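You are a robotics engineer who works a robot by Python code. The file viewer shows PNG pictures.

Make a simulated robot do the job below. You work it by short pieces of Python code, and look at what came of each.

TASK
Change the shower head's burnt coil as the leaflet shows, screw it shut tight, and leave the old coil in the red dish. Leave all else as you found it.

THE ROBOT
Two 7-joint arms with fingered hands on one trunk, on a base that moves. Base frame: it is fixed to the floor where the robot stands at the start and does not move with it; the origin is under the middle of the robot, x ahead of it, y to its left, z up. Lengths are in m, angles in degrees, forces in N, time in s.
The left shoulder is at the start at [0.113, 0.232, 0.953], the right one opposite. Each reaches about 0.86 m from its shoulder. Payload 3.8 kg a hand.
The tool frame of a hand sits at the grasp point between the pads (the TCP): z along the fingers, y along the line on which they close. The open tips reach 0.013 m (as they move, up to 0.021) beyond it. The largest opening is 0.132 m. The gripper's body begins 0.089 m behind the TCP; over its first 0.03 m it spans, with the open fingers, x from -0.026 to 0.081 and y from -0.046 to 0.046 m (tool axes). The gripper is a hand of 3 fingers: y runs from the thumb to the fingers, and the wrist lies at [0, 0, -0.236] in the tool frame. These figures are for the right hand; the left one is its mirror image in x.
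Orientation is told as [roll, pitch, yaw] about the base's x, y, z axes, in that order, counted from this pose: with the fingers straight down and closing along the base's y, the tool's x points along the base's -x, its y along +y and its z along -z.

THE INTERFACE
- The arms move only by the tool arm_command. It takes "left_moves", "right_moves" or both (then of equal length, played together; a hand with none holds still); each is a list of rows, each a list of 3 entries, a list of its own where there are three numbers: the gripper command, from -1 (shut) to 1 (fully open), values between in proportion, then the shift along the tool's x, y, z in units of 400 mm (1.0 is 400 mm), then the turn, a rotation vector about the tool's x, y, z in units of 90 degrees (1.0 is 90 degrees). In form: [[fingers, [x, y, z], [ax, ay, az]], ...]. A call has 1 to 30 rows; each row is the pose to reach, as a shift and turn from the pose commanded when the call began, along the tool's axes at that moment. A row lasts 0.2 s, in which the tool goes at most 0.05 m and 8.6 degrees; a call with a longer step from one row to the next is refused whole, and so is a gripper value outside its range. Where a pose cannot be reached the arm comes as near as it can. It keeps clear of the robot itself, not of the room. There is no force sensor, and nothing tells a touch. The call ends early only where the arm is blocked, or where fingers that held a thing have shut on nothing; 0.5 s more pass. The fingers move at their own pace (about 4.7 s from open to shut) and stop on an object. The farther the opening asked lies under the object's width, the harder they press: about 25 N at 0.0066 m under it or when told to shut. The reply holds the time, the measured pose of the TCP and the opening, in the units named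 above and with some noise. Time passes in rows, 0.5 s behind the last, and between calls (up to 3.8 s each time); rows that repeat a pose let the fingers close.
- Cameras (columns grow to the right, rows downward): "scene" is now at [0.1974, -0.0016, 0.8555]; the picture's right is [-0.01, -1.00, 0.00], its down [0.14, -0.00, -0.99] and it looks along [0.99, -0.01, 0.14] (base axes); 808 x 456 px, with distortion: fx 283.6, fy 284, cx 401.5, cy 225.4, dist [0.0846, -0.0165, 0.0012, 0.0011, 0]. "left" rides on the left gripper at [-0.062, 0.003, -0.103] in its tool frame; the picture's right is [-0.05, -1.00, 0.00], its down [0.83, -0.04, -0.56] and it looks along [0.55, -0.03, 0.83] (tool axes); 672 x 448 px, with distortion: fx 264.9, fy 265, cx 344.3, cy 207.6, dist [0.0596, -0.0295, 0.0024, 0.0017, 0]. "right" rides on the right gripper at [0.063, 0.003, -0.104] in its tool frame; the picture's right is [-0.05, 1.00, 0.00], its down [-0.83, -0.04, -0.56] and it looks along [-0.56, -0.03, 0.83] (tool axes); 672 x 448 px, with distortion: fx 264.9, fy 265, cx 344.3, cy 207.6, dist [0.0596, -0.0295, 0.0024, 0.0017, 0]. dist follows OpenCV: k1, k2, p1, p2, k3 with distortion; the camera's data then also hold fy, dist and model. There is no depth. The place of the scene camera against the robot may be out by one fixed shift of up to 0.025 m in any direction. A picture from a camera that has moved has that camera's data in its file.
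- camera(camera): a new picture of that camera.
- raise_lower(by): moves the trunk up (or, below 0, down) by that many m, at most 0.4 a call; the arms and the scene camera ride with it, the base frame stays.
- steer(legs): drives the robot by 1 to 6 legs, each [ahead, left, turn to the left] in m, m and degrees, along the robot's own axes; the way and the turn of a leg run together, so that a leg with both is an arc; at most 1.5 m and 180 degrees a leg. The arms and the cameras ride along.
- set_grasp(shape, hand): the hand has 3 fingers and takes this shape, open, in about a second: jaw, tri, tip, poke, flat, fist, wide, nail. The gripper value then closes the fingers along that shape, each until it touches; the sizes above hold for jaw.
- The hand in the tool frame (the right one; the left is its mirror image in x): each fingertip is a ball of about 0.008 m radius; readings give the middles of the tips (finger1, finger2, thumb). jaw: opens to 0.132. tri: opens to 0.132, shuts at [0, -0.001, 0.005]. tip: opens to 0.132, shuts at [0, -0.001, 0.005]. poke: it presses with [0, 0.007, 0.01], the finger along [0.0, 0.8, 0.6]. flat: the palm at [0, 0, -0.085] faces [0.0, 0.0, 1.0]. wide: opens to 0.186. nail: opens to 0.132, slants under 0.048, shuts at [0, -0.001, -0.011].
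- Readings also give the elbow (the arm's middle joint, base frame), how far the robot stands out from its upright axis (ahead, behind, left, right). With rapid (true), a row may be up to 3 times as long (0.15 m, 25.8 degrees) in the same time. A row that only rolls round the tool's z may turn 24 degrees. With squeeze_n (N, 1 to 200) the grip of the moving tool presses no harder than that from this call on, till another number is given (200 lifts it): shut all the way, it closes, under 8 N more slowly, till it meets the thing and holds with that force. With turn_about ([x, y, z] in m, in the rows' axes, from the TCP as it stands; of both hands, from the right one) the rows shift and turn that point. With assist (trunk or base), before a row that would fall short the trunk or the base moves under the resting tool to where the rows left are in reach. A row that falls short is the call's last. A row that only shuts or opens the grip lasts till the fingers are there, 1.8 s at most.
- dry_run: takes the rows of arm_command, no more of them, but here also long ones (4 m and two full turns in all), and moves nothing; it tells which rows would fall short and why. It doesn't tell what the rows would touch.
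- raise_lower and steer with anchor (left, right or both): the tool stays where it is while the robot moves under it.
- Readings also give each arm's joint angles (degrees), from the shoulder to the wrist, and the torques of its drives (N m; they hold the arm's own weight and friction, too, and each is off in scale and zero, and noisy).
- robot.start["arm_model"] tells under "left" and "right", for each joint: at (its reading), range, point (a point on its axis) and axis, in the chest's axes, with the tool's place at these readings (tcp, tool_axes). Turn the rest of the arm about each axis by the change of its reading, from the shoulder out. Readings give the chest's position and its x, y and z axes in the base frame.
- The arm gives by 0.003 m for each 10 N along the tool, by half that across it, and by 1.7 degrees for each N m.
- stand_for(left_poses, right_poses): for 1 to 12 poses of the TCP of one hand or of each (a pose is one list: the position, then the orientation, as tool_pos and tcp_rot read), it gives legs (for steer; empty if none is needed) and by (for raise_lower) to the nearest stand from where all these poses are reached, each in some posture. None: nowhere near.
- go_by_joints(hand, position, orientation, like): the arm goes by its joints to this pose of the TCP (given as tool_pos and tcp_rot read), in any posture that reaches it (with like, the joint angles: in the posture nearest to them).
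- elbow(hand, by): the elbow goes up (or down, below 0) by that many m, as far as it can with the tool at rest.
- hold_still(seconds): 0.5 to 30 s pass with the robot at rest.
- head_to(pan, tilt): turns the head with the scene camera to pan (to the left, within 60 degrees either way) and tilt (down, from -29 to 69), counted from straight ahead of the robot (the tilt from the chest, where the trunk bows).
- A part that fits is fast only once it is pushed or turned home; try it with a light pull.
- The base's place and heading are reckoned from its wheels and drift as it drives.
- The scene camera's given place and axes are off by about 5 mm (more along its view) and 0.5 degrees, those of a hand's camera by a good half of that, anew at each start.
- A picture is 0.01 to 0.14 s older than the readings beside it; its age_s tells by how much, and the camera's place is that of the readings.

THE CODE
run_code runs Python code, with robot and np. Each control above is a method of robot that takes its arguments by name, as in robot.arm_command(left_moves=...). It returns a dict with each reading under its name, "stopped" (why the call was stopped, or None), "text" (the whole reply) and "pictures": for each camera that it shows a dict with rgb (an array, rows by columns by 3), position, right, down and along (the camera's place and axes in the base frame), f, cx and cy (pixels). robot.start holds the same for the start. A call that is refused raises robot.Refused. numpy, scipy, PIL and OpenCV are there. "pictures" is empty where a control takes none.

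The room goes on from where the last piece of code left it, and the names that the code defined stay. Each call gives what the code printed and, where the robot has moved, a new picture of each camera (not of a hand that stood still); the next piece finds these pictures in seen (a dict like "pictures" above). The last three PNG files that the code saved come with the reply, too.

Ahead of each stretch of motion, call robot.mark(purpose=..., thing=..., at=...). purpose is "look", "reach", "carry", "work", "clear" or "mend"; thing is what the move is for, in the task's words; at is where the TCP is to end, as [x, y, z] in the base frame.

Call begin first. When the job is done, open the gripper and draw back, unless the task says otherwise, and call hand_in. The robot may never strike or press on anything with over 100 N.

Request:
begin()

```text
The code runs in /workdir/runs/start0.
t: 0.0
left_tool_pos: [0.4433, 0.145, 0.9876]
left_tcp_rot: [0.0, 0.0, 0.0]
left_grip_width: 0.1321
left_shape: jaw
left_fingertips: [[-0.0127, 0.0741, 0.005], [0.0122, 0.0742, 0.0055], [0.0, -0.0749, 0.0044]]
left_joint angles: [143.5, 67.1, -60.1, 102.1, -59.7, 115.2, -13.0]
left_joint torques: [13.28, 1.21, 4.84, -1.75, 0.01, 0.03, 0.04]
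left_elbow: [0.3605, 0.3956, 1.0822]
right_tool_pos: [0.4706, -0.2007, 0.988]
right_tcp_rot: [0.0, 0.1, -0.1]
right_grip_width: 0.132
right_shape: jaw
right_fingertips: [[0.0118, 0.0736, 0.0043], [-0.0122, 0.0735, 0.0048], [0.0001, -0.0748, 0.0042]]
right_joint angles: [145.1, 74.5, -66.2, 98.4, -61.8, 115.2, 154.6]
right_joint torques: [11.96, 0.47, 5.13, -1.12, 0.07, 0.12, 0.14]
right_elbow: [0.3339, -0.425, 1.0831]
trunk travel left (down, up): [-0.237, 0.244]
robot x, y, heading: [0.002, -0.0044, -0.1]
stands out: [0.531, 0.299, 0.467, 0.498]
chest position: [0.0669, 0.0001, 0.9448]
chest axes: [[0.8088, 0.0, -0.5881], [0.0, 1.0, 0.0], [0.5881, 0.0, 0.8088]]
head pan, tilt: [-0.8, -7.8]
at 0 s; pictures: scene, right, left
```

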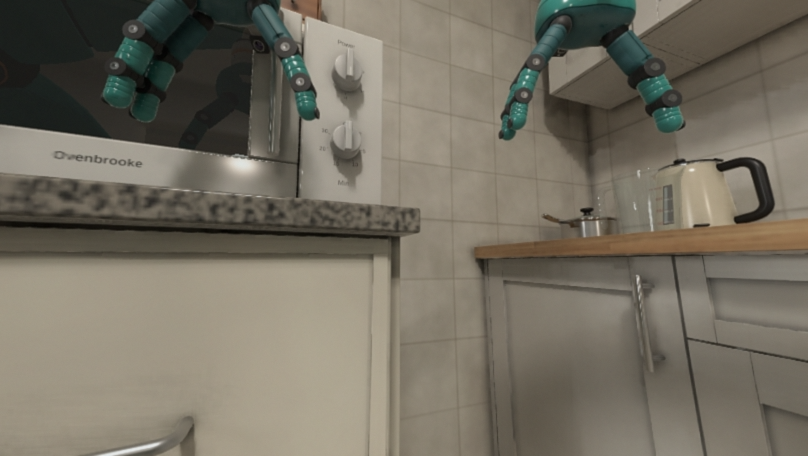

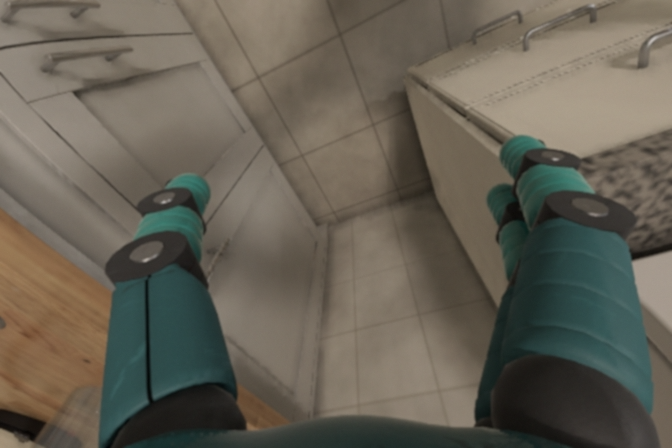

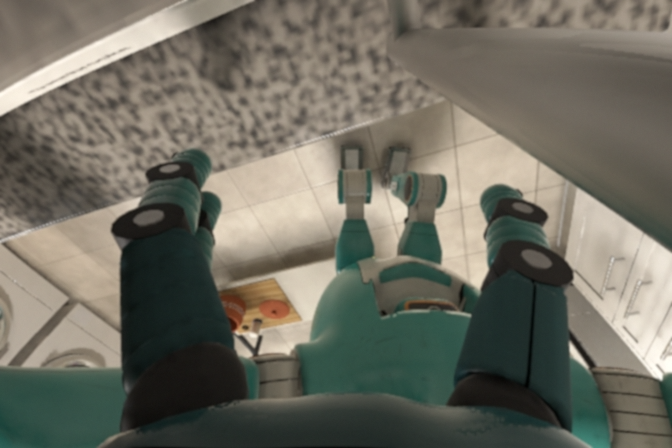

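```python
from PIL import Image
import json
s=robot.start
for k,v in s.items():
    if k not in('pictures','text'): print(k, v)
for c,p in s['pictures'].items():
    print(c,{k:v for k,v in p.items() if k!='rgb'})
im=Image.fromarray(s['pictures']['left']['rgb']).crop((170,240,370,380)).resize((1000,700),Image.LANCZOS); im.save('a.png')
print([m for m in dir(robot) if not m.startswith('_')])
```

```text
stopped None
t 0.0
left_tool_pos [0.4433, 0.145, 0.9876]
left_tcp_rot [0.0, 0.0, 0.0]
left_grip_width 0.1321
left_shape jaw
left_fingertips [[-0.0127, 0.0741, 0.005], [0.0122, 0.0742, 0.0055], [0.0, -0.0749, 0.0044]]
left_joint angles [143.5, 67.1, -60.1, 102.1, -59.7, 115.2, -13.0]
left_joint torques [13.28, 1.21, 4.84, -1.75, 0.01, 0.03, 0.04]
left_elbow [0.3605, 0.3956, 1.0822]
right_tool_pos [0.4706, -0.2007, 0.988]
right_tcp_rot [0.0, 0.1, -0.1]
right_grip_width 0.132
right_shape jaw
right_fingertips [[0.0118, 0.0736, 0.0043], [-0.0122, 0.0735, 0.0048], [0.0001, -0.0748, 0.0042]]
right_joint angles [145.1, 74.5, -66.2, 98.4, -61.8, 115.2, 154.6]
right_joint torques [11.96, 0.47, 5.13, -1.12, 0.07, 0.12, 0.14]
right_elbow [0.3339, -0.425, 1.0831]
trunk travel left (down, up) [-0.237, 0.244]
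robot x, y, heading [0.002, -0.0044, -0.1]
stands out [0.531, 0.299, 0.467, 0.498]
chest position [0.0669, 0.0001, 0.9448]
chest axes [[0.8088, 0.0, -0.5881], [0.0, 1.0, 0.0], [0.5881, 0.0, 0.8088]]
head pan, tilt [-0.8, -7.8]
arm_model {'left': {'at': [143.51, 67.15, -60.11, 102.07, -59.69, 115.16, -12.98], 'range': [[-66.0, 170.0], [-23.0, 147.0], [-147.0, 147.0], [2.0, 144.0], [-164.0, 164.0], [-115.0, 115.0], [-172.0, 172.0]], 'point': [[0.02, 0.1739, 0.0], [0.0321, 0.232, 0.0352], [0.0691, 0.288, 0.1048], [0.1553, 0.3955, 0.286], [0.1582, 0.3235, 0.3548], [0.1408, 0.145, 0.4487], [0.1732, 0.145, 0.4042]], 'axis': [[0.0, -0.9553, -0.2955], [-0.8039, -0.1758, 0.5682], [-0.3826, -0.5786, -0.7203], [0.9239, -0.2445, -0.2943], [0.0857, 0.8819, -0.4636], [0.7882, 0.2246, 0.573], [-0.588, 0.0002, 0.8088]], 'slides': [False, False, False, False, False, False, False], 'tcp': [0.2798, 0.145, 0.2575], 'tool_axes': [[-0.8088, 0.0, -0.588], [0.0001, 1.0, -0.0002], [0.588, -0.0002, -0.8088]]}, 'right': {'at': [145.08, 74.46, -66.21, 98.39, -61.8, 115.16, 154.6], 'range': [[-66.0, 170.0], [-23.0, 147.0], [-147.0, 147.0], [2.0, 144.0], [-164.0, 164.0], [-115.0, 115.0], [-172.0, 172.0]], 'point': [[0.02, -0.1739, 0.0], [0.0317, -0.2319, 0.0355], [0.0616, -0.297, 0.1005], [0.1347, -0.4273, 0.2722], [0.1503, -0.366, 0.3493], [0.1631, -0.2005, 0.465], [0.1955, -0.2005, 0.4206]], 'axis': [[0.0, -0.9553, 0.2955], [0.82, -0.1692, -0.5468], [0.3095, -0.6727, 0.6721], [-0.9445, -0.1358, 0.299], [0.0635, 0.8177, 0.5721], [-0.7303, 0.4288, -0.5318], [0.5886, -0.0001, -0.8084]], 'slides': [False, False, False, False, False, False, False], 'tcp': [0.3022, -0.2005, 0.274], 'tool_axes': [[-0.8084, -0.0002, -0.5886], [-0.0001, 1.0, -0.0002], [0.5886, -0.0001, -0.8084]]}}
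scene {'position': array([ 0.1974, -0.0016,  0.8555]), 'right': array([-0.0139, -0.9999,  0.    ]), 'down': array([ 0.1352, -0.0019, -0.9908]), 'along': array([ 0.9907, -0.0137,  0.1352]), 'f': 283.6, 'cx': 401.5, 'cy': 225.4, 'fy': 284.0, 'dist': array([ 0.0846, -0.0165,  0.0012,  0.0011,  0.    ]), 'model': 'radial', 'age_s': 0.02}
right {'position': array([ 0.4077, -0.1971,  1.0919]), 'right': array([5.250e-02, 9.987e-01, 6.000e-04]), 'down': array([ 0.8297, -0.0439,  0.5566]), 'along': array([ 0.5559, -0.0287, -0.8308]), 'f': 264.9, 'cx': 344.3, 'cy': 207.6, 'fy': 265.0, 'dist': array([ 0.0596, -0.0295,  0.0024,  0.0017,  0.    ]), 'model': 'radial', 'age_s': 0.043}
left {'position': array([0.5051, 0.1492, 1.0902]), 'right': array([ 0.0529, -0.9986,  0.0014]), 'down': array([-0.8306, -0.0431,  0.5552]), 'along': array([-0.5544, -0.0305, -0.8317]), 'f': 264.9, 'cx': 344.3, 'cy': 207.6, 'fy': 265.0, 'dist': array([ 0.0596, -0.0295,  0.0024,  0.0017,  0.    ]), 'model': 'radial', 'age_s': 0.046}
['Refused', 'start']
at 0 s; pictures: a.png
```

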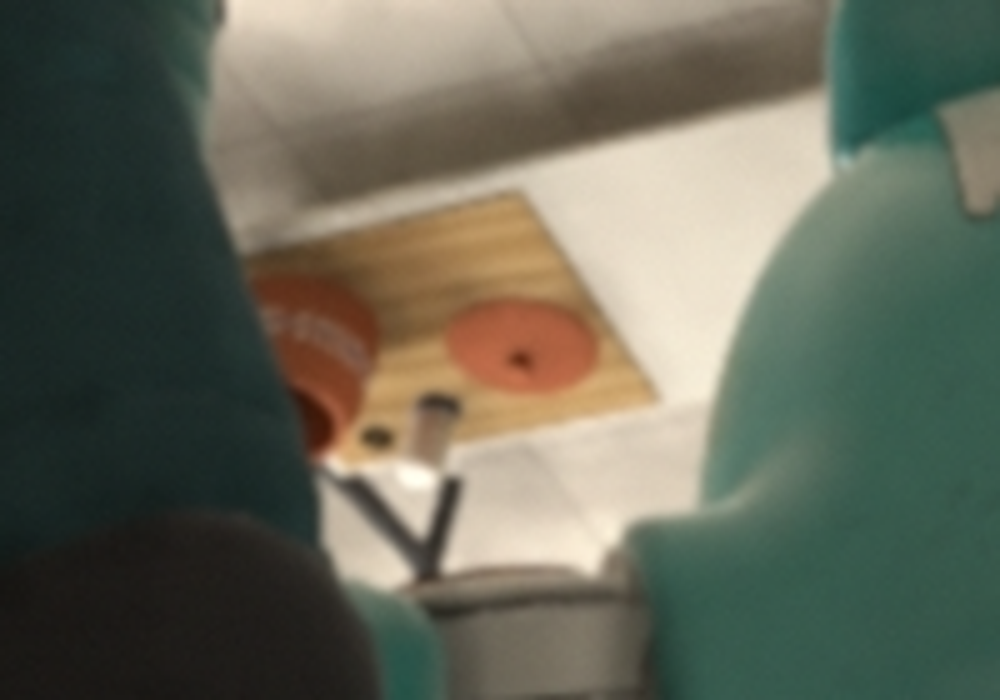

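```python
def save(p,name,crop=None,scale=1):
    im=Image.fromarray(p['rgb'])
    if crop: im=im.crop(crop)
    if scale!=1: im=im.resize((int(im.width*scale),int(im.height*scale)),Image.LANCZOS)
    im.save(name)
robot.mark(purpose="look",thing="shower head",at=[0.4433,0.145,0.9876])
r=robot.head_to(pan=60,tilt=0)
print(r['text'])
pl=robot.camera(camera='scene')['pictures']['scene']; save(pl,'a.png')
r=robot.head_to(pan=-60,tilt=0)
pr=robot.camera(camera='scene')['pictures']['scene']; save(pr,'b.png')
print({k:v for k,v in pl.items() if k!='rgb'})
print({k:v for k,v in pr.items() if k!='rgb'})
```

```text
t: 1.4
left_tool_pos: [0.4433, 0.145, 0.9876]
left_tcp_rot: [0.0, 0.0, 0.0]
left_grip_width: 0.1321
left_shape: jaw
left_fingertips: [[-0.0127, 0.0741, 0.005], [0.0122, 0.0742, 0.0055], [0.0, -0.0749, 0.0044]]
left_joint angles: [143.5, 67.1, -60.1, 102.1, -59.7, 115.2, -13.0]
left_joint torques: [13.17, 1.32, 5.17, -1.9, -0.09, -0.02, 0.16]
left_elbow: [0.3605, 0.3956, 1.0822]
right_tool_pos: [0.4706, -0.2007, 0.988]
right_tcp_rot: [0.0, 0.1, -0.1]
right_grip_width: 0.132
right_shape: jaw
right_fingertips: [[0.0118, 0.0736, 0.0043], [-0.0122, 0.0735, 0.0048], [0.0001, -0.0748, 0.0042]]
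right_joint angles: [145.1, 74.5, -66.2, 98.4, -61.8, 115.2, 154.6]
right_joint torques: [11.84, 0.74, 5.1, -1.09, 0.09, 0.11, 0.15]
right_elbow: [0.3339, -0.425, 1.0831]
trunk travel left (down, up): [-0.237, 0.244]
robot x, y, heading: [0.002, -0.0044, -0.1]
stands out: [0.531, 0.299, 0.467, 0.498]
chest position: [0.0669, 0.0001, 0.9448]
chest axes: [[0.8088, 0.0, -0.5881], [0.0, 1.0, 0.0], [0.5881, 0.0, 0.8088]]
head pan, tilt: [34.5, 22.9]
cut short: leg 1
{'position': array([0.1814, 0.0673, 0.7916]), 'right': array([ 0.5658, -0.8246,  0.    ]), 'down': array([-0.321 , -0.2203, -0.9211]), 'along': array([ 0.7595,  0.5211, -0.3893]), 'f': 283.6, 'cx': 401.5, 'cy': 225.4, 'fy': 284.0, 'dist': array([ 0.0846, -0.0165,  0.0012,  0.0011,  0.    ]), 'model': 'radial', 'age_s': 0.025}
{'position': array([ 0.1816, -0.067 ,  0.7916]), 'right': array([-0.5633, -0.8262,  0.    ]), 'down': array([-0.3217,  0.2194, -0.9211]), 'along': array([ 0.761 , -0.5189, -0.3894]), 'f': 283.6, 'cx': 401.5, 'cy': 225.4, 'fy': 284.0, 'dist': array([ 0.0846, -0.0165,  0.0012,  0.0011,  0.    ]), 'model': 'radial', 'age_s': 0.051}
at 3 s; pictures: scene, a.png, b.png
```

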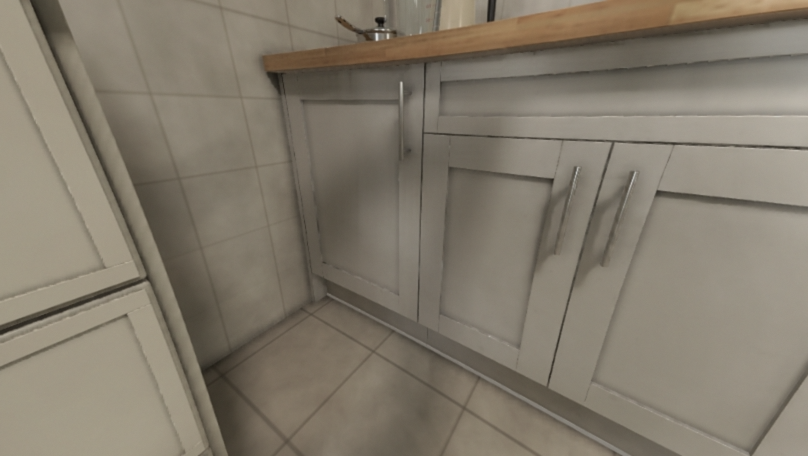

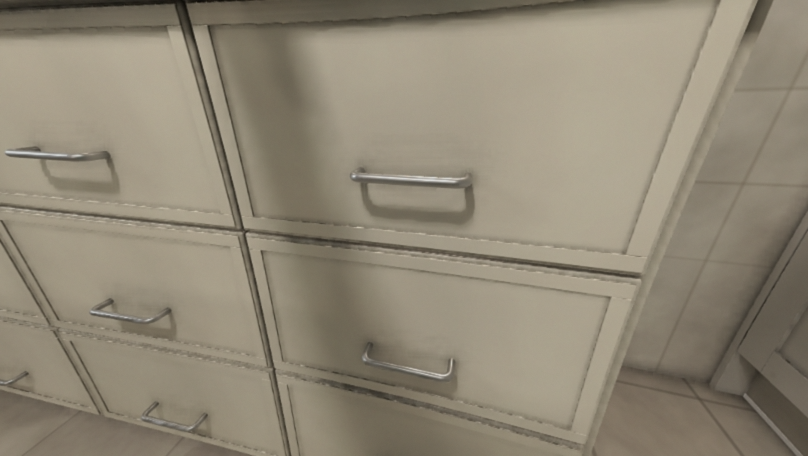

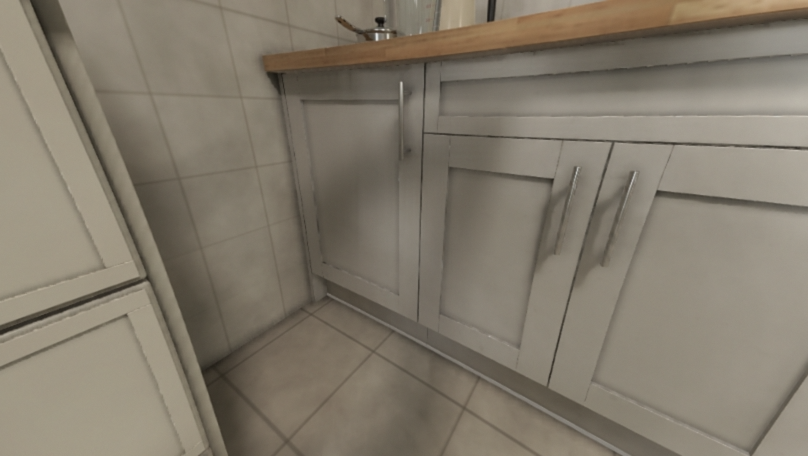

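```python
import cv2
from scipy.spatial.transform import Rotation as Rot
def K(p): return np.array([[p['f'],0,p['cx']],[0,p['fy'],p['cy']],[0,0,1.]])
def Rc(p): return np.stack([p['right'],p['down'],p['along']],1)
def ray(p,u,v):
    n=cv2.undistortPointsIter(np.array([[[u,v]]],float),K(p),np.array(p['dist'],float),None,None,(3,100,1e-10))[0,0]
    d=Rc(p)@np.array([n[0],n[1],1.]); return d/np.linalg.norm(d)
def onz(p,u,v,z):
    d=ray(p,u,v); o=np.array(p['position']); return o+d*(z-o[2])/d[2]
def proj(p,X):
    X=np.asarray(X,float); sh=X.shape[:-1]
    c=(X.reshape(-1,3)-p['position'])@Rc(p)
    x=c[:,0]/c[:,2]; y=c[:,1]/c[:,2]; r2=x*x+y*y
    k1,k2,p1,p2,k3=p['dist']; g=1+k1*r2+k2*r2*r2
    xd=x*g+2*p1*x*y+p2*(r2+2*x*x); yd=y*g+p1*(r2+2*y*y)+2*p2*x*y
    uv=np.stack([xd*p['f']+p['cx'],yd*p['fy']+p['cy']],1)
    uv[(c[:,2]<=0)|(r2>3.0)]=-1000
    return uv.reshape(*sh,2)
def tri(obs):
    A=np.zeros((3,3));b=np.zeros(3)
    for p,u,v in obs:
        d=ray(p,u,v);M=np.eye(3)-np.outer(d,d);A+=M;b+=M@p['position']
    X=np.linalg.solve(A,b)
    return X,[np.round(proj(p,X)-[u,v],1) for p,u,v in obs]
def ortho(p,z,x0,x1,y0,y1,res):
    xs=np.arange(x1,x0,-res); ys=np.arange(y1,y0,-res)
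    X=np.stack(list(np.meshgrid(xs,ys,indexing='ij'))+[np.full((len(xs),len(ys)),z)],-1)
    uv=proj(p,X).astype(np.float32)
    return cv2.remap(p['rgb'],uv[...,0],uv[...,1],cv2.INTER_CUBIC)
P=s['pictures']
o=None
for p in (P['left'],P['right'],pl,pr):
    a=ortho(p,0,-2.5,1.5,-2,2,0.005)
    o=a if o is None else np.where((o.sum(-1)==0)[...,None],a,o)
o=np.ascontiguousarray(o)
for i in range(0,801,100):
    cv2.line(o,(i,0),(i,800),(255,255,0),1);cv2.line(o,(0,i),(800,i),(255,255,0),1)
cv2.circle(o,(400,300),8,(255,0,0),-1)
Image.fromarray(o).save('a.png')
Image.fromarray(P['left']['rgb'][::-1,::-1]).resize((1344,896),Image.LANCZOS).save('b.png')
```

```text
at 3 s; pictures: a.png, b.png
```

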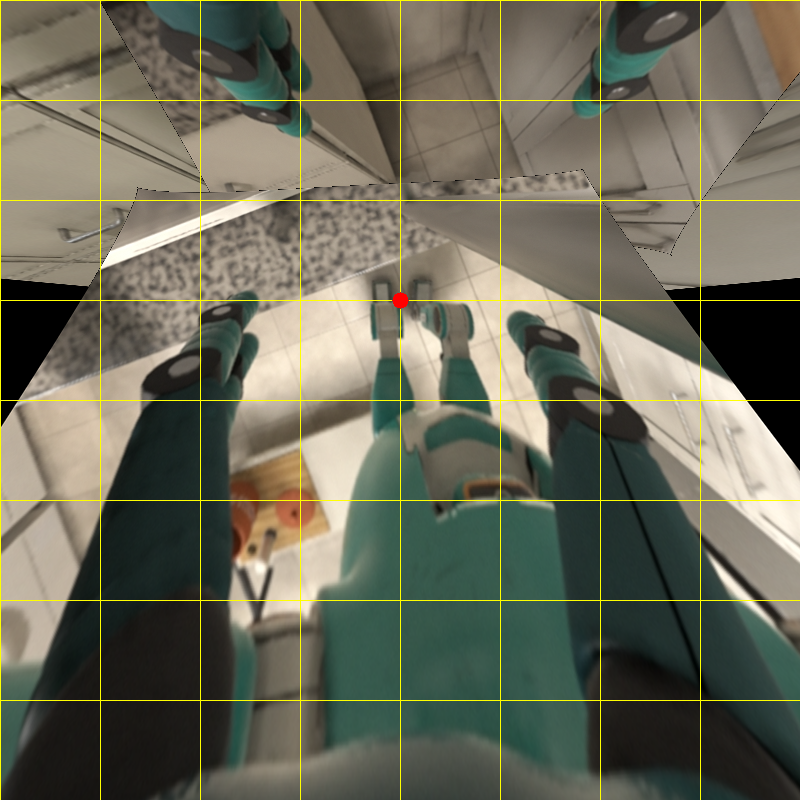

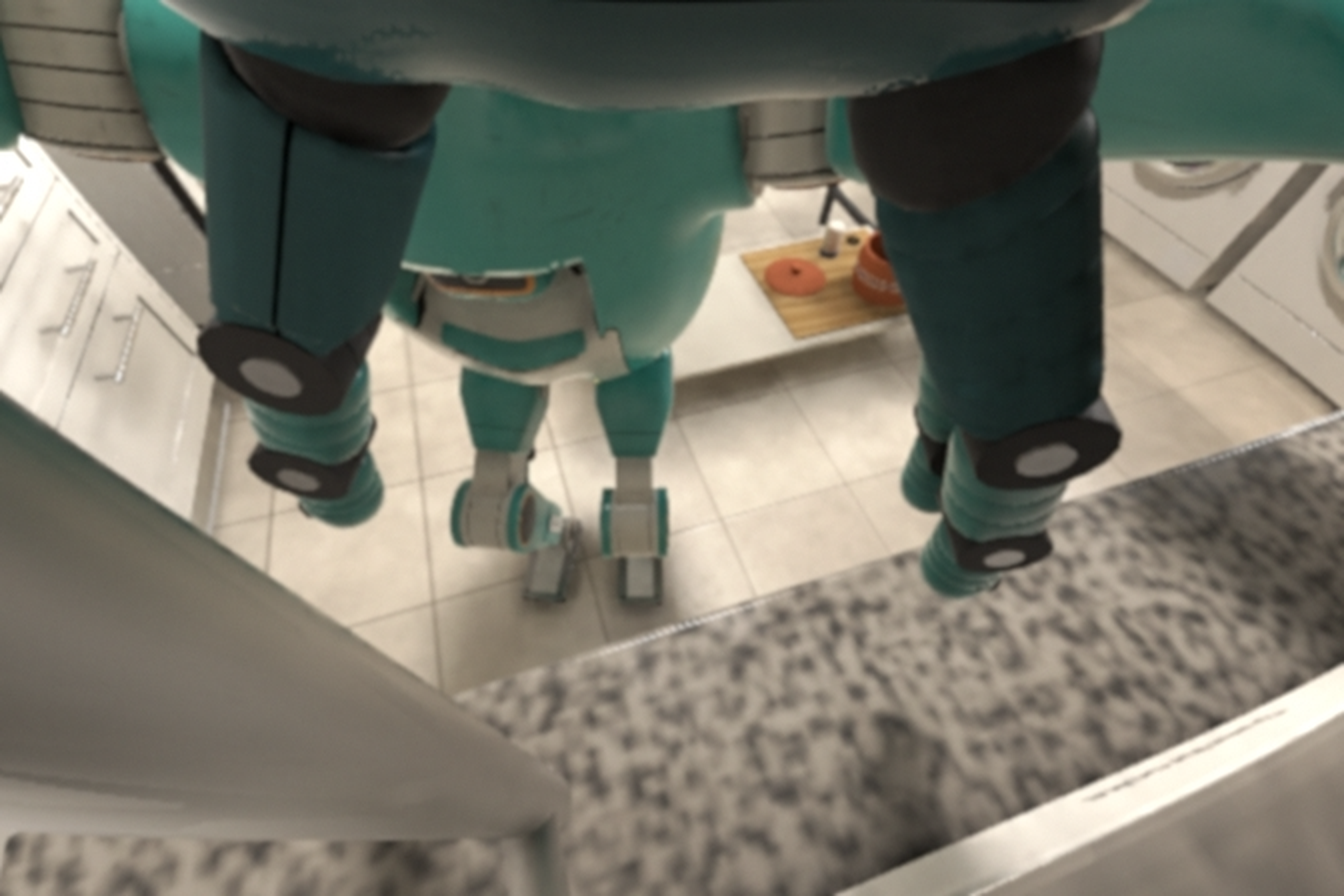

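```python
L=P['left'];S=P['scene'];R_=P['right']
U=np.array([0.937,0.349,0]);V=np.array([-0.349,0.937,0])
# counter edge: plane from left image, rays from scene image
n=np.cross(ray(L,0,243),ray(L,445,100))
for uv in [(0,175),(200,193),(418,208)]:
    d=ray(S,*uv);t=n@(L['position']-S['position'])/(n@d);X=S['position']+t*d;print('edge',X.round(3),X@U,X@V)
n=np.cross(ray(L,0,118),ray(L,255,0))
for uv in [(0,172),(200,190),(380,204)]:
    d=ray(S,*uv);t=n@(L['position']-S['position'])/(n@d);X=S['position']+t*d;print('mw',X.round(3),X@U,X@V)
print(tri([(S,55,155),(L,30,95)]),tri([(S,142,164),(L,135,49)]))
print(tri([(S,272,157),(L,392,45)]))
for uv in [(383,40),(300,12)]:
    d=ray(S,*uv);t=(0.57-U@S['position'])/(U@d);print(S['position']+t*d)
save(S,'a.png',(0,0,450,260),2.5)
```

```text
edge [0.403 0.266 0.918] 0.4707830008838622 0.10870038322966696
edge [0.441 0.165 0.916] 0.4711677033539351 0.000660741608646422
edge [ 0.515 -0.025  0.919] 0.4736067611554384 -0.202842629183097
mw [0.456 0.336 0.936] 0.5445791460227501 0.15516106105644567
mw [0.506 0.209 0.935] 0.5469011769203594 0.019659573716844125
mw [0.578 0.023 0.937] 0.5499254071142115 -0.18076294914541455
(array([0.46725621, 0.30289816, 0.95253647]), [array([5.6, 4. ]), array([-5. ,  7.5])]) (array([0.48781642, 0.24588397, 0.95232988]), [array([7.5, 4.3]), array([-8.8, 10.7])])
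(array([0.50000525, 0.13267816, 0.97140263]), [array([2. , 0.1]), array([-5.2,  2. ])])
[0.60042468 0.02120938 1.19526301]
[0.55926237 0.13172252 1.19740367]
at 3 s; pictures: a.png
```

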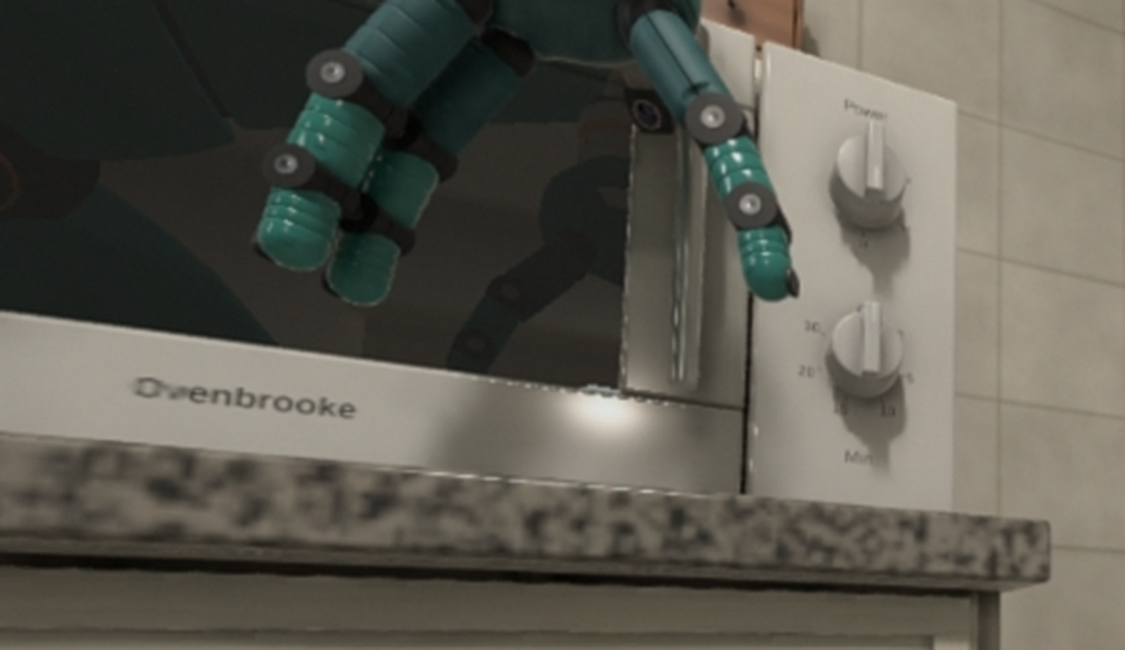

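```python
def show(r,keys=('t','left_tool_pos','left_tcp_rot','left_grip_width','left_joint angles','left_elbow','right_tool_pos','right_tcp_rot','right_grip_width','right_joint angles','right_elbow','robot x, y, heading','stands out','chest position','trunk travel left (down, up)','head pan, tilt','stopped')):
    global last
    last=r
    for k in keys:
        if k in r: print(k,r[k])
    known=set(robot.start.keys())
    for l in r['text'].split('\n'):
        if l.split(':')[0] not in known: print('>>',l)
robot.mark(purpose="look",thing="shower head",at=[0.36,0.17,1.0])
r=robot.steer(legs=[[-0.08,0.03,0]]);show(r)
if not r['stopped']:
    r=robot.raise_lower(by=0.24,anchor='both');show(r)
    print(r['chest axes'])
```

```text
t 4.6
left_tool_pos [0.3635, 0.1745, 0.9876]
left_tcp_rot [0.0, 0.0, 0.0]
left_grip_width 0.1321
left_joint angles [143.5, 67.1, -60.1, 102.1, -59.7, 115.2, -13.0]
left_elbow [0.2826, 0.4236, 1.0831]
right_tool_pos [0.3922, -0.1706, 0.9877]
right_tcp_rot [0.0, 0.0, -0.1]
right_grip_width 0.132
right_joint angles [145.1, 74.5, -66.2, 98.4, -61.8, 115.2, 154.6]
right_elbow [0.2557, -0.3991, 1.0853]
robot x, y, heading [-0.0786, 0.0307, 0.2]
stands out [0.531, 0.3, 0.467, 0.498]
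chest position [-0.0142, 0.0292, 0.9432]
trunk travel left (down, up) [-0.237, 0.244]
head pan, tilt [-34.3, 22.9]
stopped None
t 8.8
left_tool_pos [0.3642, 0.1744, 0.9852]
left_tcp_rot [0.0, 0.3, 0.0]
left_grip_width 0.1321
left_joint angles [97.6, 58.0, -80.9, 104.5, -80.8, 83.2, -23.7]
left_elbow [0.2181, 0.4331, 1.2531]
right_tool_pos [0.3913, -0.1701, 0.9851]
right_tcp_rot [0.0, 0.2, 0.0]
right_grip_width 0.132
right_joint angles [99.8, 63.4, -86.9, 99.5, -78.1, 80.3, 145.3]
right_elbow [0.2021, -0.396, 1.2641]
robot x, y, heading [-0.079, 0.0309, 0.2]
stands out [0.532, 0.28, 0.473, 0.501]
chest position [-0.0932, 0.0302, 1.1803]
trunk travel left (down, up) [-0.477, 0.004]
head pan, tilt [-34.3, 22.9]
stopped None
[[0.99, 0.0006, -0.141], [-0.0006, 1.0, 0.0], [0.141, 0.0001, 0.99]]
at 9 s; pictures: scene, right, left
```

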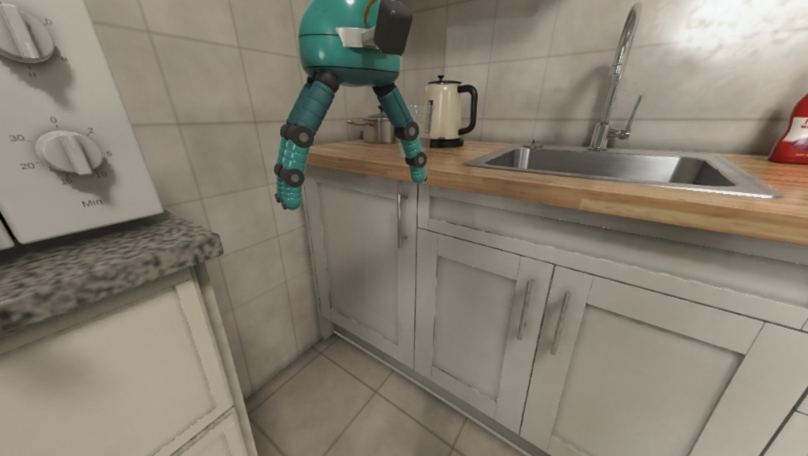

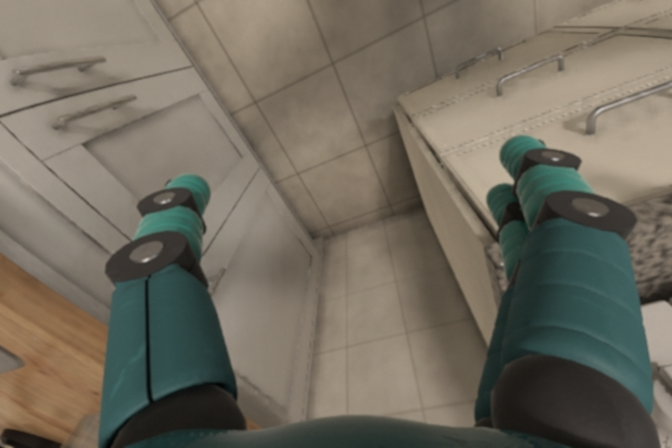

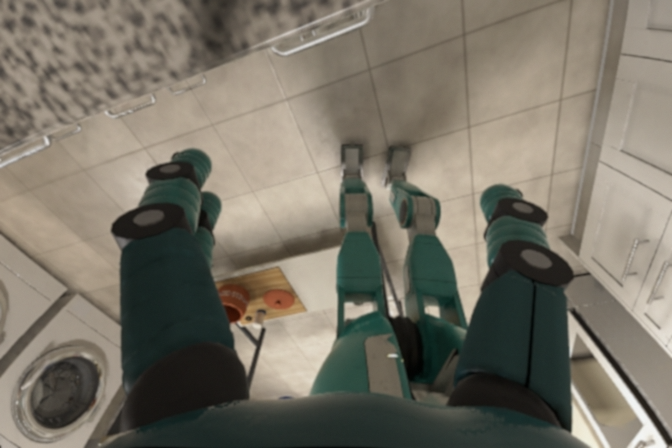

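```python
L2=seen['left']
Image.fromarray(L2['rgb']).crop((190,200,470,410)).resize((1120,840),Image.LANCZOS).save('a.png')
print(tri([(L,274,278),(L2,278,265.5)]),tri([(L,301.5,320),(L2,306.5,310.5)]))
```

```text
(array([-0.55796561,  0.45162059,  0.1627435 ]), [array([-0.7, -0.1]), array([0.7, 0.2])]) (array([-1.0024432 ,  0.33397393,  0.09711537]), [array([-0.1, -0.1]), array([0.1, 0.1])])
at 9 s; pictures: a.png
```

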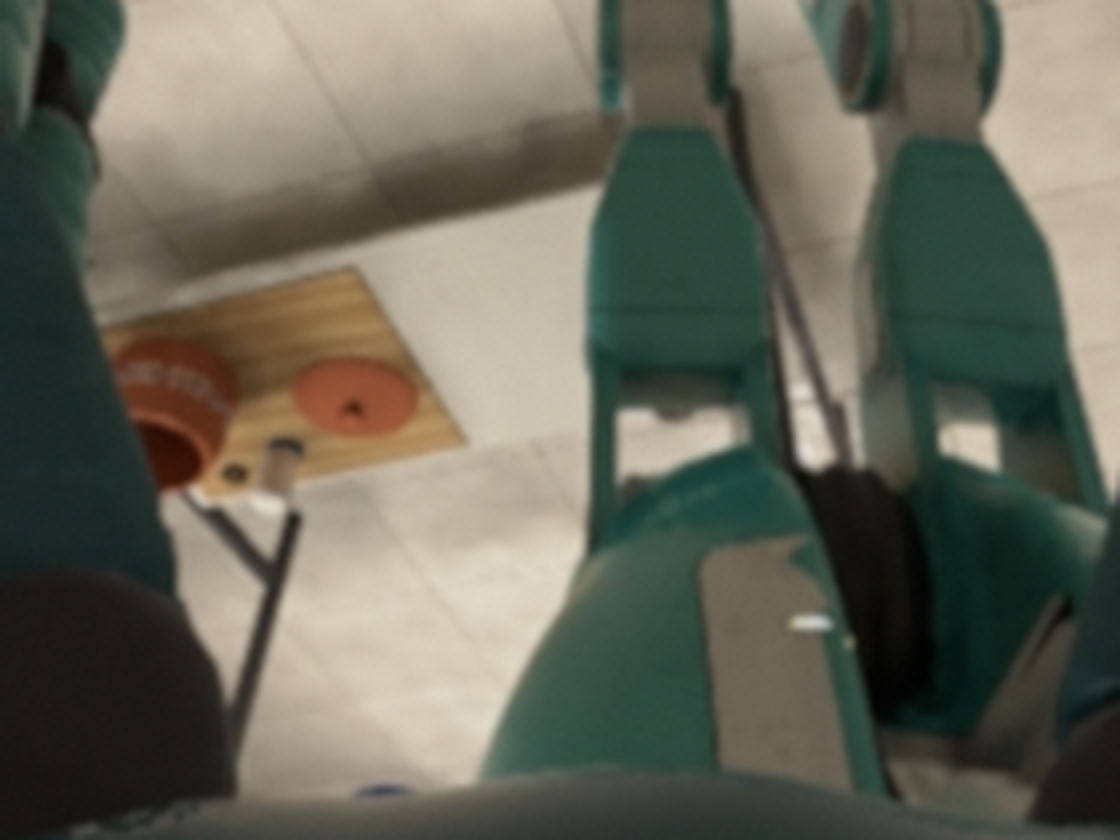

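```python
R0=np.diag([-1.,1,-1])
def rpy2R(a): return Rot.from_euler('xyz',a,degrees=True).as_matrix()@R0
def R2rpy(R): return Rot.from_matrix(R@R0).as_euler('xyz',degrees=True)
def pose(h,r=None):
    r=r or last
    return np.array(r[h+'_tool_pos']),rpy2R(r[h+'_tcp_rot'])
grip={'left':1.0,'right':1.0}
def interp(p0,Ra,p1,Rb,n):
    rv=Rot.from_matrix(Ra.T@Rb).as_rotvec()
    return [(p0+(p1-p0)*i/n,Ra@Rot.from_rotvec(rv*i/n).as_matrix()) for i in range(1,n+1)]
def nsteps(p0,Ra,p1,Rb,v=0.04,w=8.0):
    return max(1,int(np.ceil(np.linalg.norm(p1-p0)/v-1e-6)),int(np.ceil(np.degrees(Rot.from_matrix(Ra.T@Rb).magnitude())/w-1e-6)))
def torows(p0,Ra,seq):
    return [[float(g),[float(x) for x in Ra.T@(p-p0)/0.4],[float(x) for x in Rot.from_matrix(Ra.T@R).as_rotvec()/(np.pi/2)]] for p,R,g in seq]
rows={}
for h,tp in (('left',[0.22,0.24,1.10]),('right',[0.22,-0.18,1.10])):
    p0,Ra=pose(h)
    rows[h+'_moves']=torows(p0,Ra,[(p,R,1) for p,R in interp(p0,Ra,np.array(tp),Ra,6)])
print(robot.dry_run(**rows)['text'])
```

```text
every row is in reach
left fingertips at the last pose, as now bent (base frame): [[0.232, 0.314, 1.096], [0.208, 0.314, 1.096], [0.22, 0.165, 1.097]]
right fingertips at the last pose, as now bent (base frame): [[0.209, -0.107, 1.097], [0.233, -0.107, 1.097], [0.221, -0.256, 1.098]]
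at 9 s; pictures: scene
```

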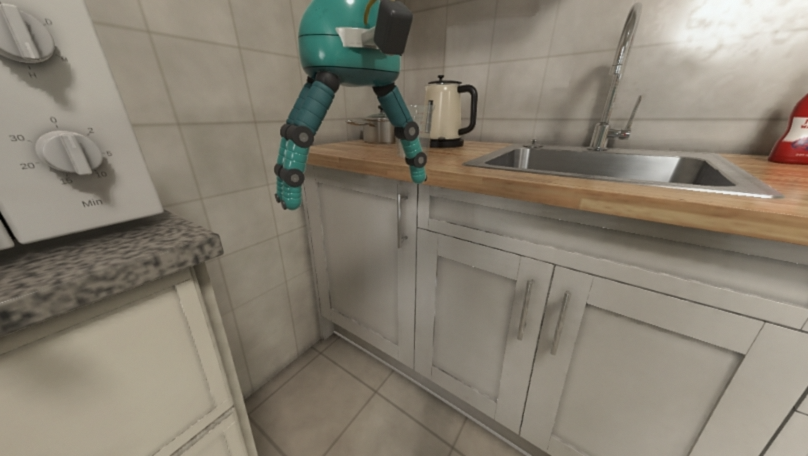

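```python
robot.mark(purpose="look",thing="shower head",at=[0.22,0.24,1.10])
r=robot.arm_command(**rows);show(r)
r=robot.steer(legs=[[0.11,0.04,100]]);show(r)
r=robot.head_to(pan=55,tilt=10);show(r)
```

```text
t 11.1
left_tool_pos [0.2189, 0.2393, 1.1014]
left_tcp_rot [0.0, 0.0, -0.1]
left_grip_width 0.1321
left_joint angles [108.1, 83.3, -70.8, 132.4, -61.8, 91.4, -16.0]
left_elbow [0.1128, 0.5158, 1.3172]
right_tool_pos [0.2182, -0.1799, 1.1042]
right_tcp_rot [0.0, 0.0, 0.1]
right_grip_width 0.132
right_joint angles [112.6, 83.8, -75.7, 132.6, -61.1, 89.6, 163.3]
right_elbow [0.1084, -0.4545, 1.3276]
robot x, y, heading [-0.079, 0.0309, 0.2]
stands out [0.387, 0.28, 0.556, 0.555]
chest position [-0.0929, 0.0302, 1.18]
trunk travel left (down, up) [-0.477, 0.004]
head pan, tilt [-34.3, 22.9]
stopped None
>> left joints allow a turn about the tool's z of: [160.0, -190.0]
>> right joints allow a turn about the tool's z of: [10.0, -340.0]
t 15.9
left_tool_pos [-0.3174, 0.3719, 1.1018]
left_tcp_rot [0.1, 0.0, 102.5]
left_grip_width 0.1321
left_joint angles [108.1, 83.4, -70.7, 132.5, -61.8, 91.4, -16.0]
left_elbow [-0.563, 0.2081, 1.3142]
right_tool_pos [0.0947, 0.4624, 1.1035]
right_tcp_rot [0.0, 0.1, 102.6]
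right_grip_width 0.132
right_joint angles [112.6, 83.7, -75.7, 132.6, -61.1, 89.6, 163.3]
right_elbow [0.3902, 0.4135, 1.3268]
robot x, y, heading [-0.0432, 0.1238, 102.4]
stands out [0.387, 0.28, 0.556, 0.555]
chest position [-0.0425, 0.1111, 1.1808]
trunk travel left (down, up) [-0.477, 0.004]
head pan, tilt [-34.3, 22.9]
stopped None
t 17.8
left_tool_pos [-0.3173, 0.3715, 1.102]
left_tcp_rot [0.1, 0.0, 102.5]
left_grip_width 0.1321
left_joint angles [108.1, 83.4, -70.7, 132.5, -61.8, 91.4, -16.0]
left_elbow [-0.563, 0.2081, 1.3142]
right_tool_pos [0.0947, 0.4621, 1.1037]
right_tcp_rot [0.0, 0.1, 102.6]
right_grip_width 0.132
right_joint angles [112.6, 83.8, -75.7, 132.6, -61.1, 89.6, 163.3]
right_elbow [0.3902, 0.4135, 1.3268]
robot x, y, heading [-0.0432, 0.1238, 102.4]
stands out [0.386, 0.28, 0.556, 0.555]
chest position [-0.0424, 0.1107, 1.1808]
trunk travel left (down, up) [-0.477, 0.004]
head pan, tilt [45.8, 10.1]
stopped None
>> cut short: leg 1
at 18 s; pictures: scene, right, left
```

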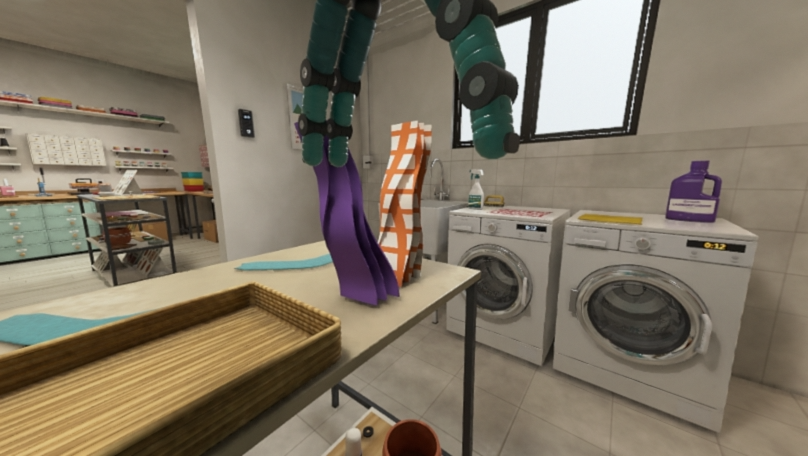

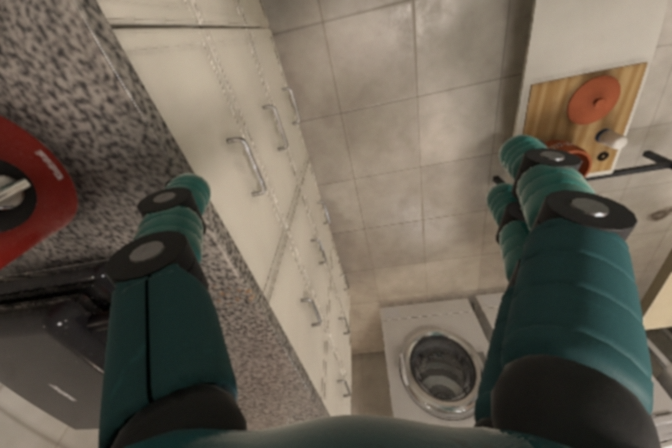

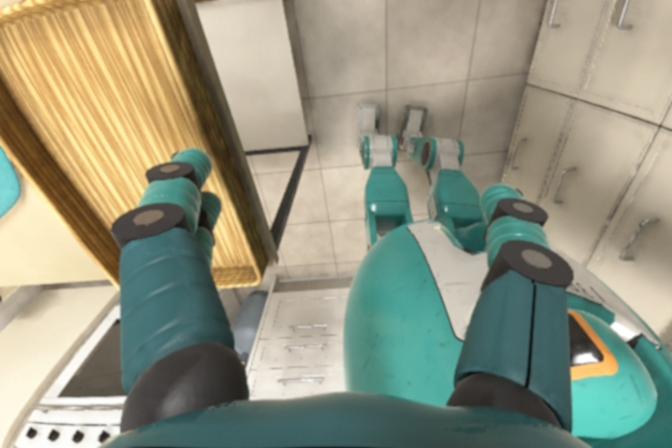

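```python
S1=seen['scene'];L3=seen['left'];R3=seen['right']
save(S1,'a.png',(0,60,260,300),4.5)
save(S1,'b.png',(220,40,540,260),4)
print({k:v for k,v in S1.items() if k!='rgb'})
```

```text
{'position': array([-0.1721,  0.2946,  1.0898]), 'right': array([0.5256, 0.8507, 0.    ]), 'down': array([ 0.1491, -0.0922, -0.9845]), 'along': array([-0.8375,  0.5175, -0.1753]), 'f': 283.6, 'cx': 401.5, 'cy': 225.4, 'fy': 284.0, 'dist': array([ 0.0846, -0.0165,  0.0012,  0.0011,  0.    ]), 'model': 'radial', 'age_s': 0.04}
at 18 s; pictures: a.png, b.png
```

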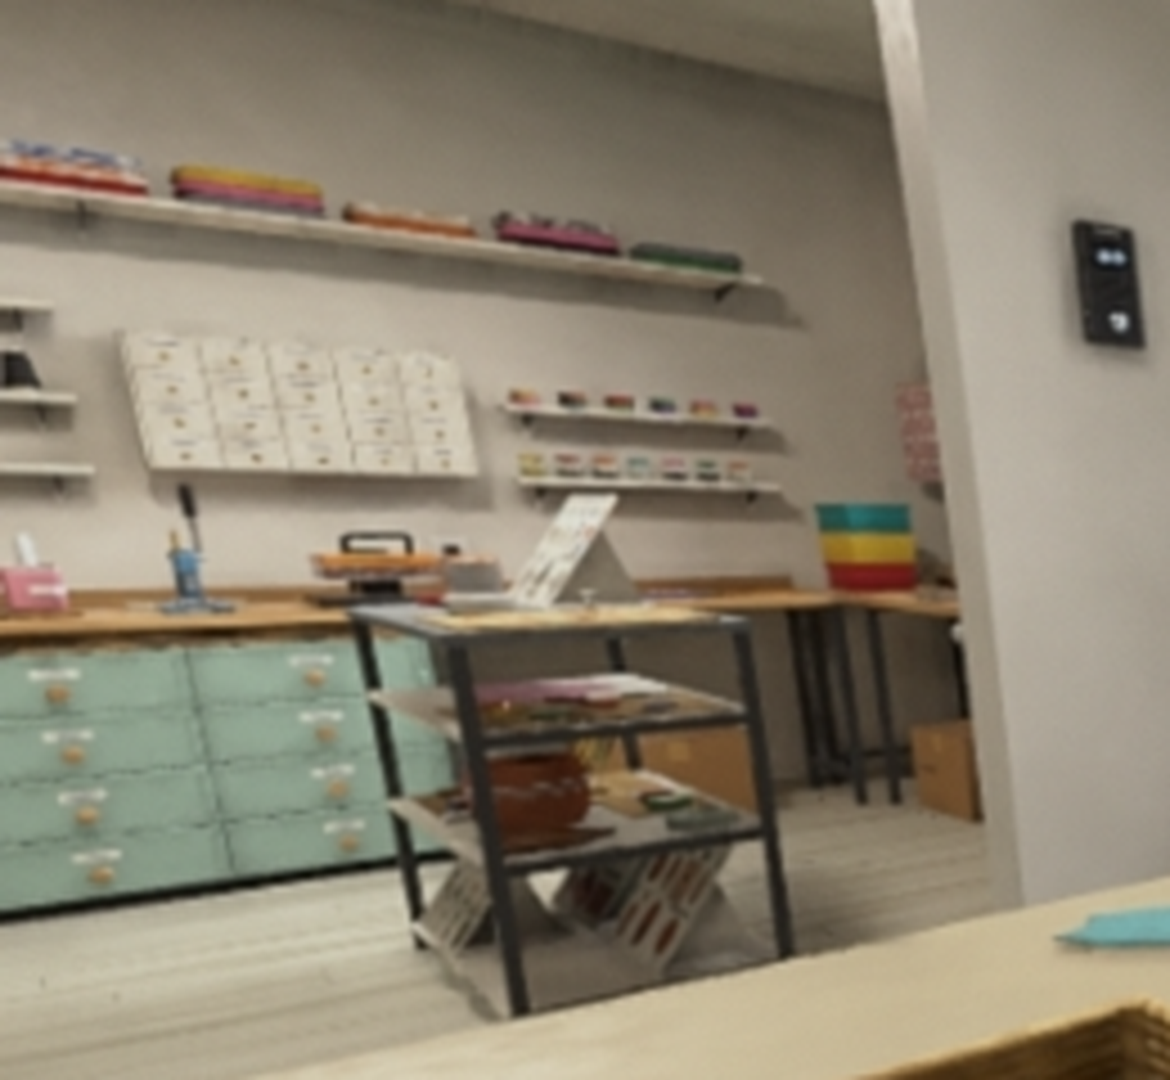

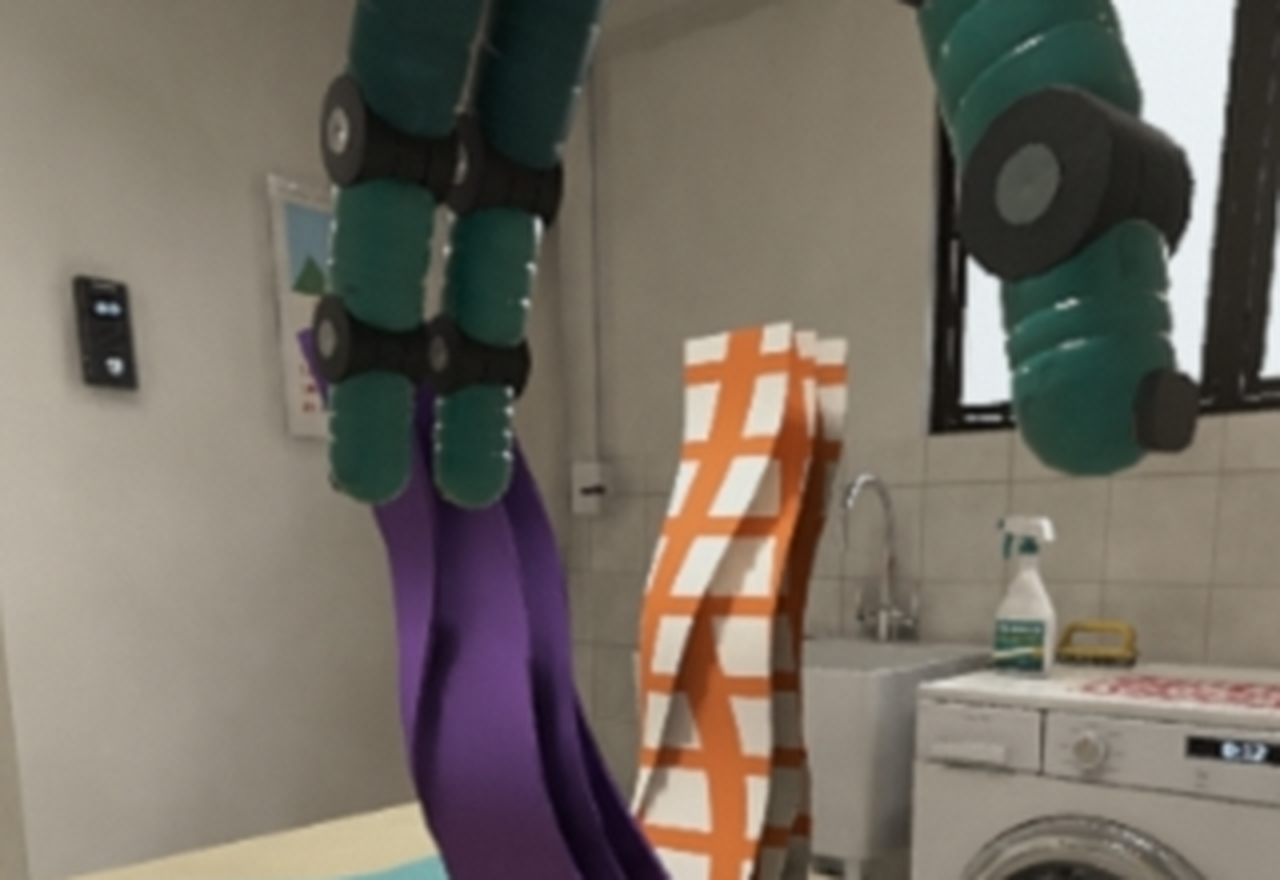

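```python
r=robot.head_to(pan=-10,tilt=10);show(r,('t','head pan, tilt'))
```

```text
t 19.4
head pan, tilt [-9.9, 10.1]
at 19 s; pictures: scene
```

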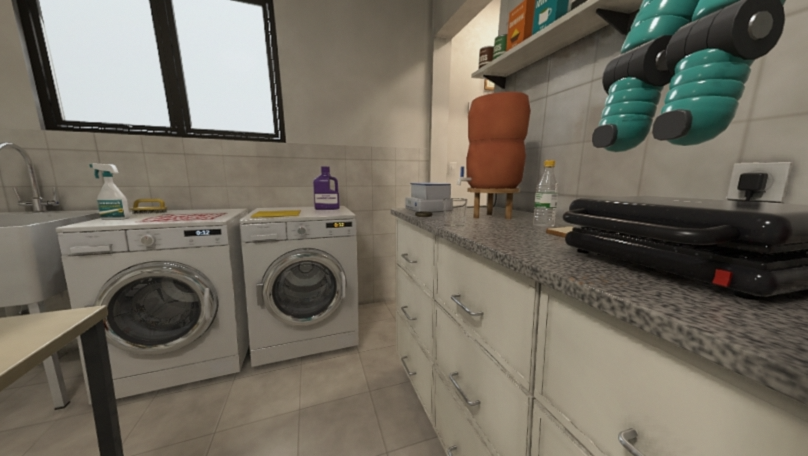

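```python
S2=seen['scene']
save(S2,'a.png',(380,60,620,260),5)
th=np.radians(20.4)
U=np.array([np.cos(th),np.sin(th),0]);V=np.array([-np.sin(th),np.cos(th),0])
def uvz(X): return np.round([X@U,X@V,X[2]],2)
def fmap(ps,z=0,u0=-6,u1=2,v0=-3,v1=4,res=0.007):
    us=np.arange(u1,u0,-res);vs=np.arange(v1,v0,-res)
    a,b=np.meshgrid(us,vs,indexing='ij')
    X=a[...,None]*U+b[...,None]*V+np.array([0,0,z])
    o=None
    for p in ps:
        uv=proj(p,X).astype(np.float32);im=cv2.remap(p['rgb'],uv[...,0],uv[...,1],cv2.INTER_LINEAR)
        o=im if o is None else np.where((o.sum(-1)==0)[...,None],im,o)
    o=np.ascontiguousarray(o)
    for u in range(int(u0),int(u1)+1):
        i=int((u1-u)/res);cv2.line(o,(0,i),(o.shape[1],i),(255,255,0),1);cv2.putText(o,'u%d'%u,(2,i-2),0,0.5,(255,0,0),1)
    for v in range(int(v0),int(v1)+1):
        i=int((v1-v)/res);cv2.line(o,(i,0),(i,o.shape[0]),(255,255,0),1);cv2.putText(o,'v%d'%v,(i+2,14),0,0.5,(255,0,0),1)
    x,y,h=last['robot x, y, heading'];q=np.array([x,y,0])
    cv2.circle(o,(int((v1-q@V)/res),int((u1-q@U)/res)),8,(255,0,0),-1)
    return o
Image.fromarray(fmap([S1,S2,L3,L2])).save('b.png')
print('table corner',uvz(tri([(S1,480,271),(S2,107,306)])[0]))
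for uv in [(116,286),(176,272),(93,270)]: print('rack',uvz(onz(S1,*uv,0)))
for uv in [(0,312),(228,262),(325,241),(480,271)]: print('table',uvz(onz(S1,*uv,0.82)))
for uv in [(270,270),(0,287),(175,0)]: print('tableL',uvz(onz(L3,*uv,0.82)))
for uv in [(252,368),(358,347),(240,373),(90,402),(60,407),(375,301)]: print('wash',uvz(onz(S2,*uv,0)))
for uv in [(391,209),(808,365)]: print('counter',uvz(onz(S2,*uv,0.918)))
for uv in [(280,280),(350,277),(529,75),(305,148)]: print('cab',uvz(onz(L3,*uv,0)))
Image.fromarray(L3['rgb'][::-1,::-1]).resize((1344,896),Image.LANCZOS).save('c.png')
```

```text
table corner [-0.42  1.24  0.77]
rack [-3.96  0.83  0.  ]
rack [-3.99  1.29  0.  ]
rack [-4.82  0.79  0.  ]
table [-1.02  0.3   0.82]
table [-1.02  0.69  0.82]
table [-1.01  1.05  0.82]
table [-0.36  1.09  0.82]
tableL [-0.35  0.13  0.82]
tableL [-0.94  0.13  0.82]
tableL [-0.35  0.56  0.82]
wash [-0.3   2.05  0.  ]
wash [0.3  2.04 0.  ]
wash [-0.35  2.03  0.  ]
wash [-0.97  2.06  0.  ]
wash [-1.08  2.07  0.  ]
wash [0.55 2.66 0.  ]
counter [0.44 1.75 0.92]
counter [0.48 0.49 0.92]
cab [-0.71 -0.82  0.  ]
cab [-0.24 -0.83  0.  ]
cab [0.56 0.3  0.  ]
cab [-0.39  0.08  0.  ]
at 19 s; pictures: a.png, b.png, c.png
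```

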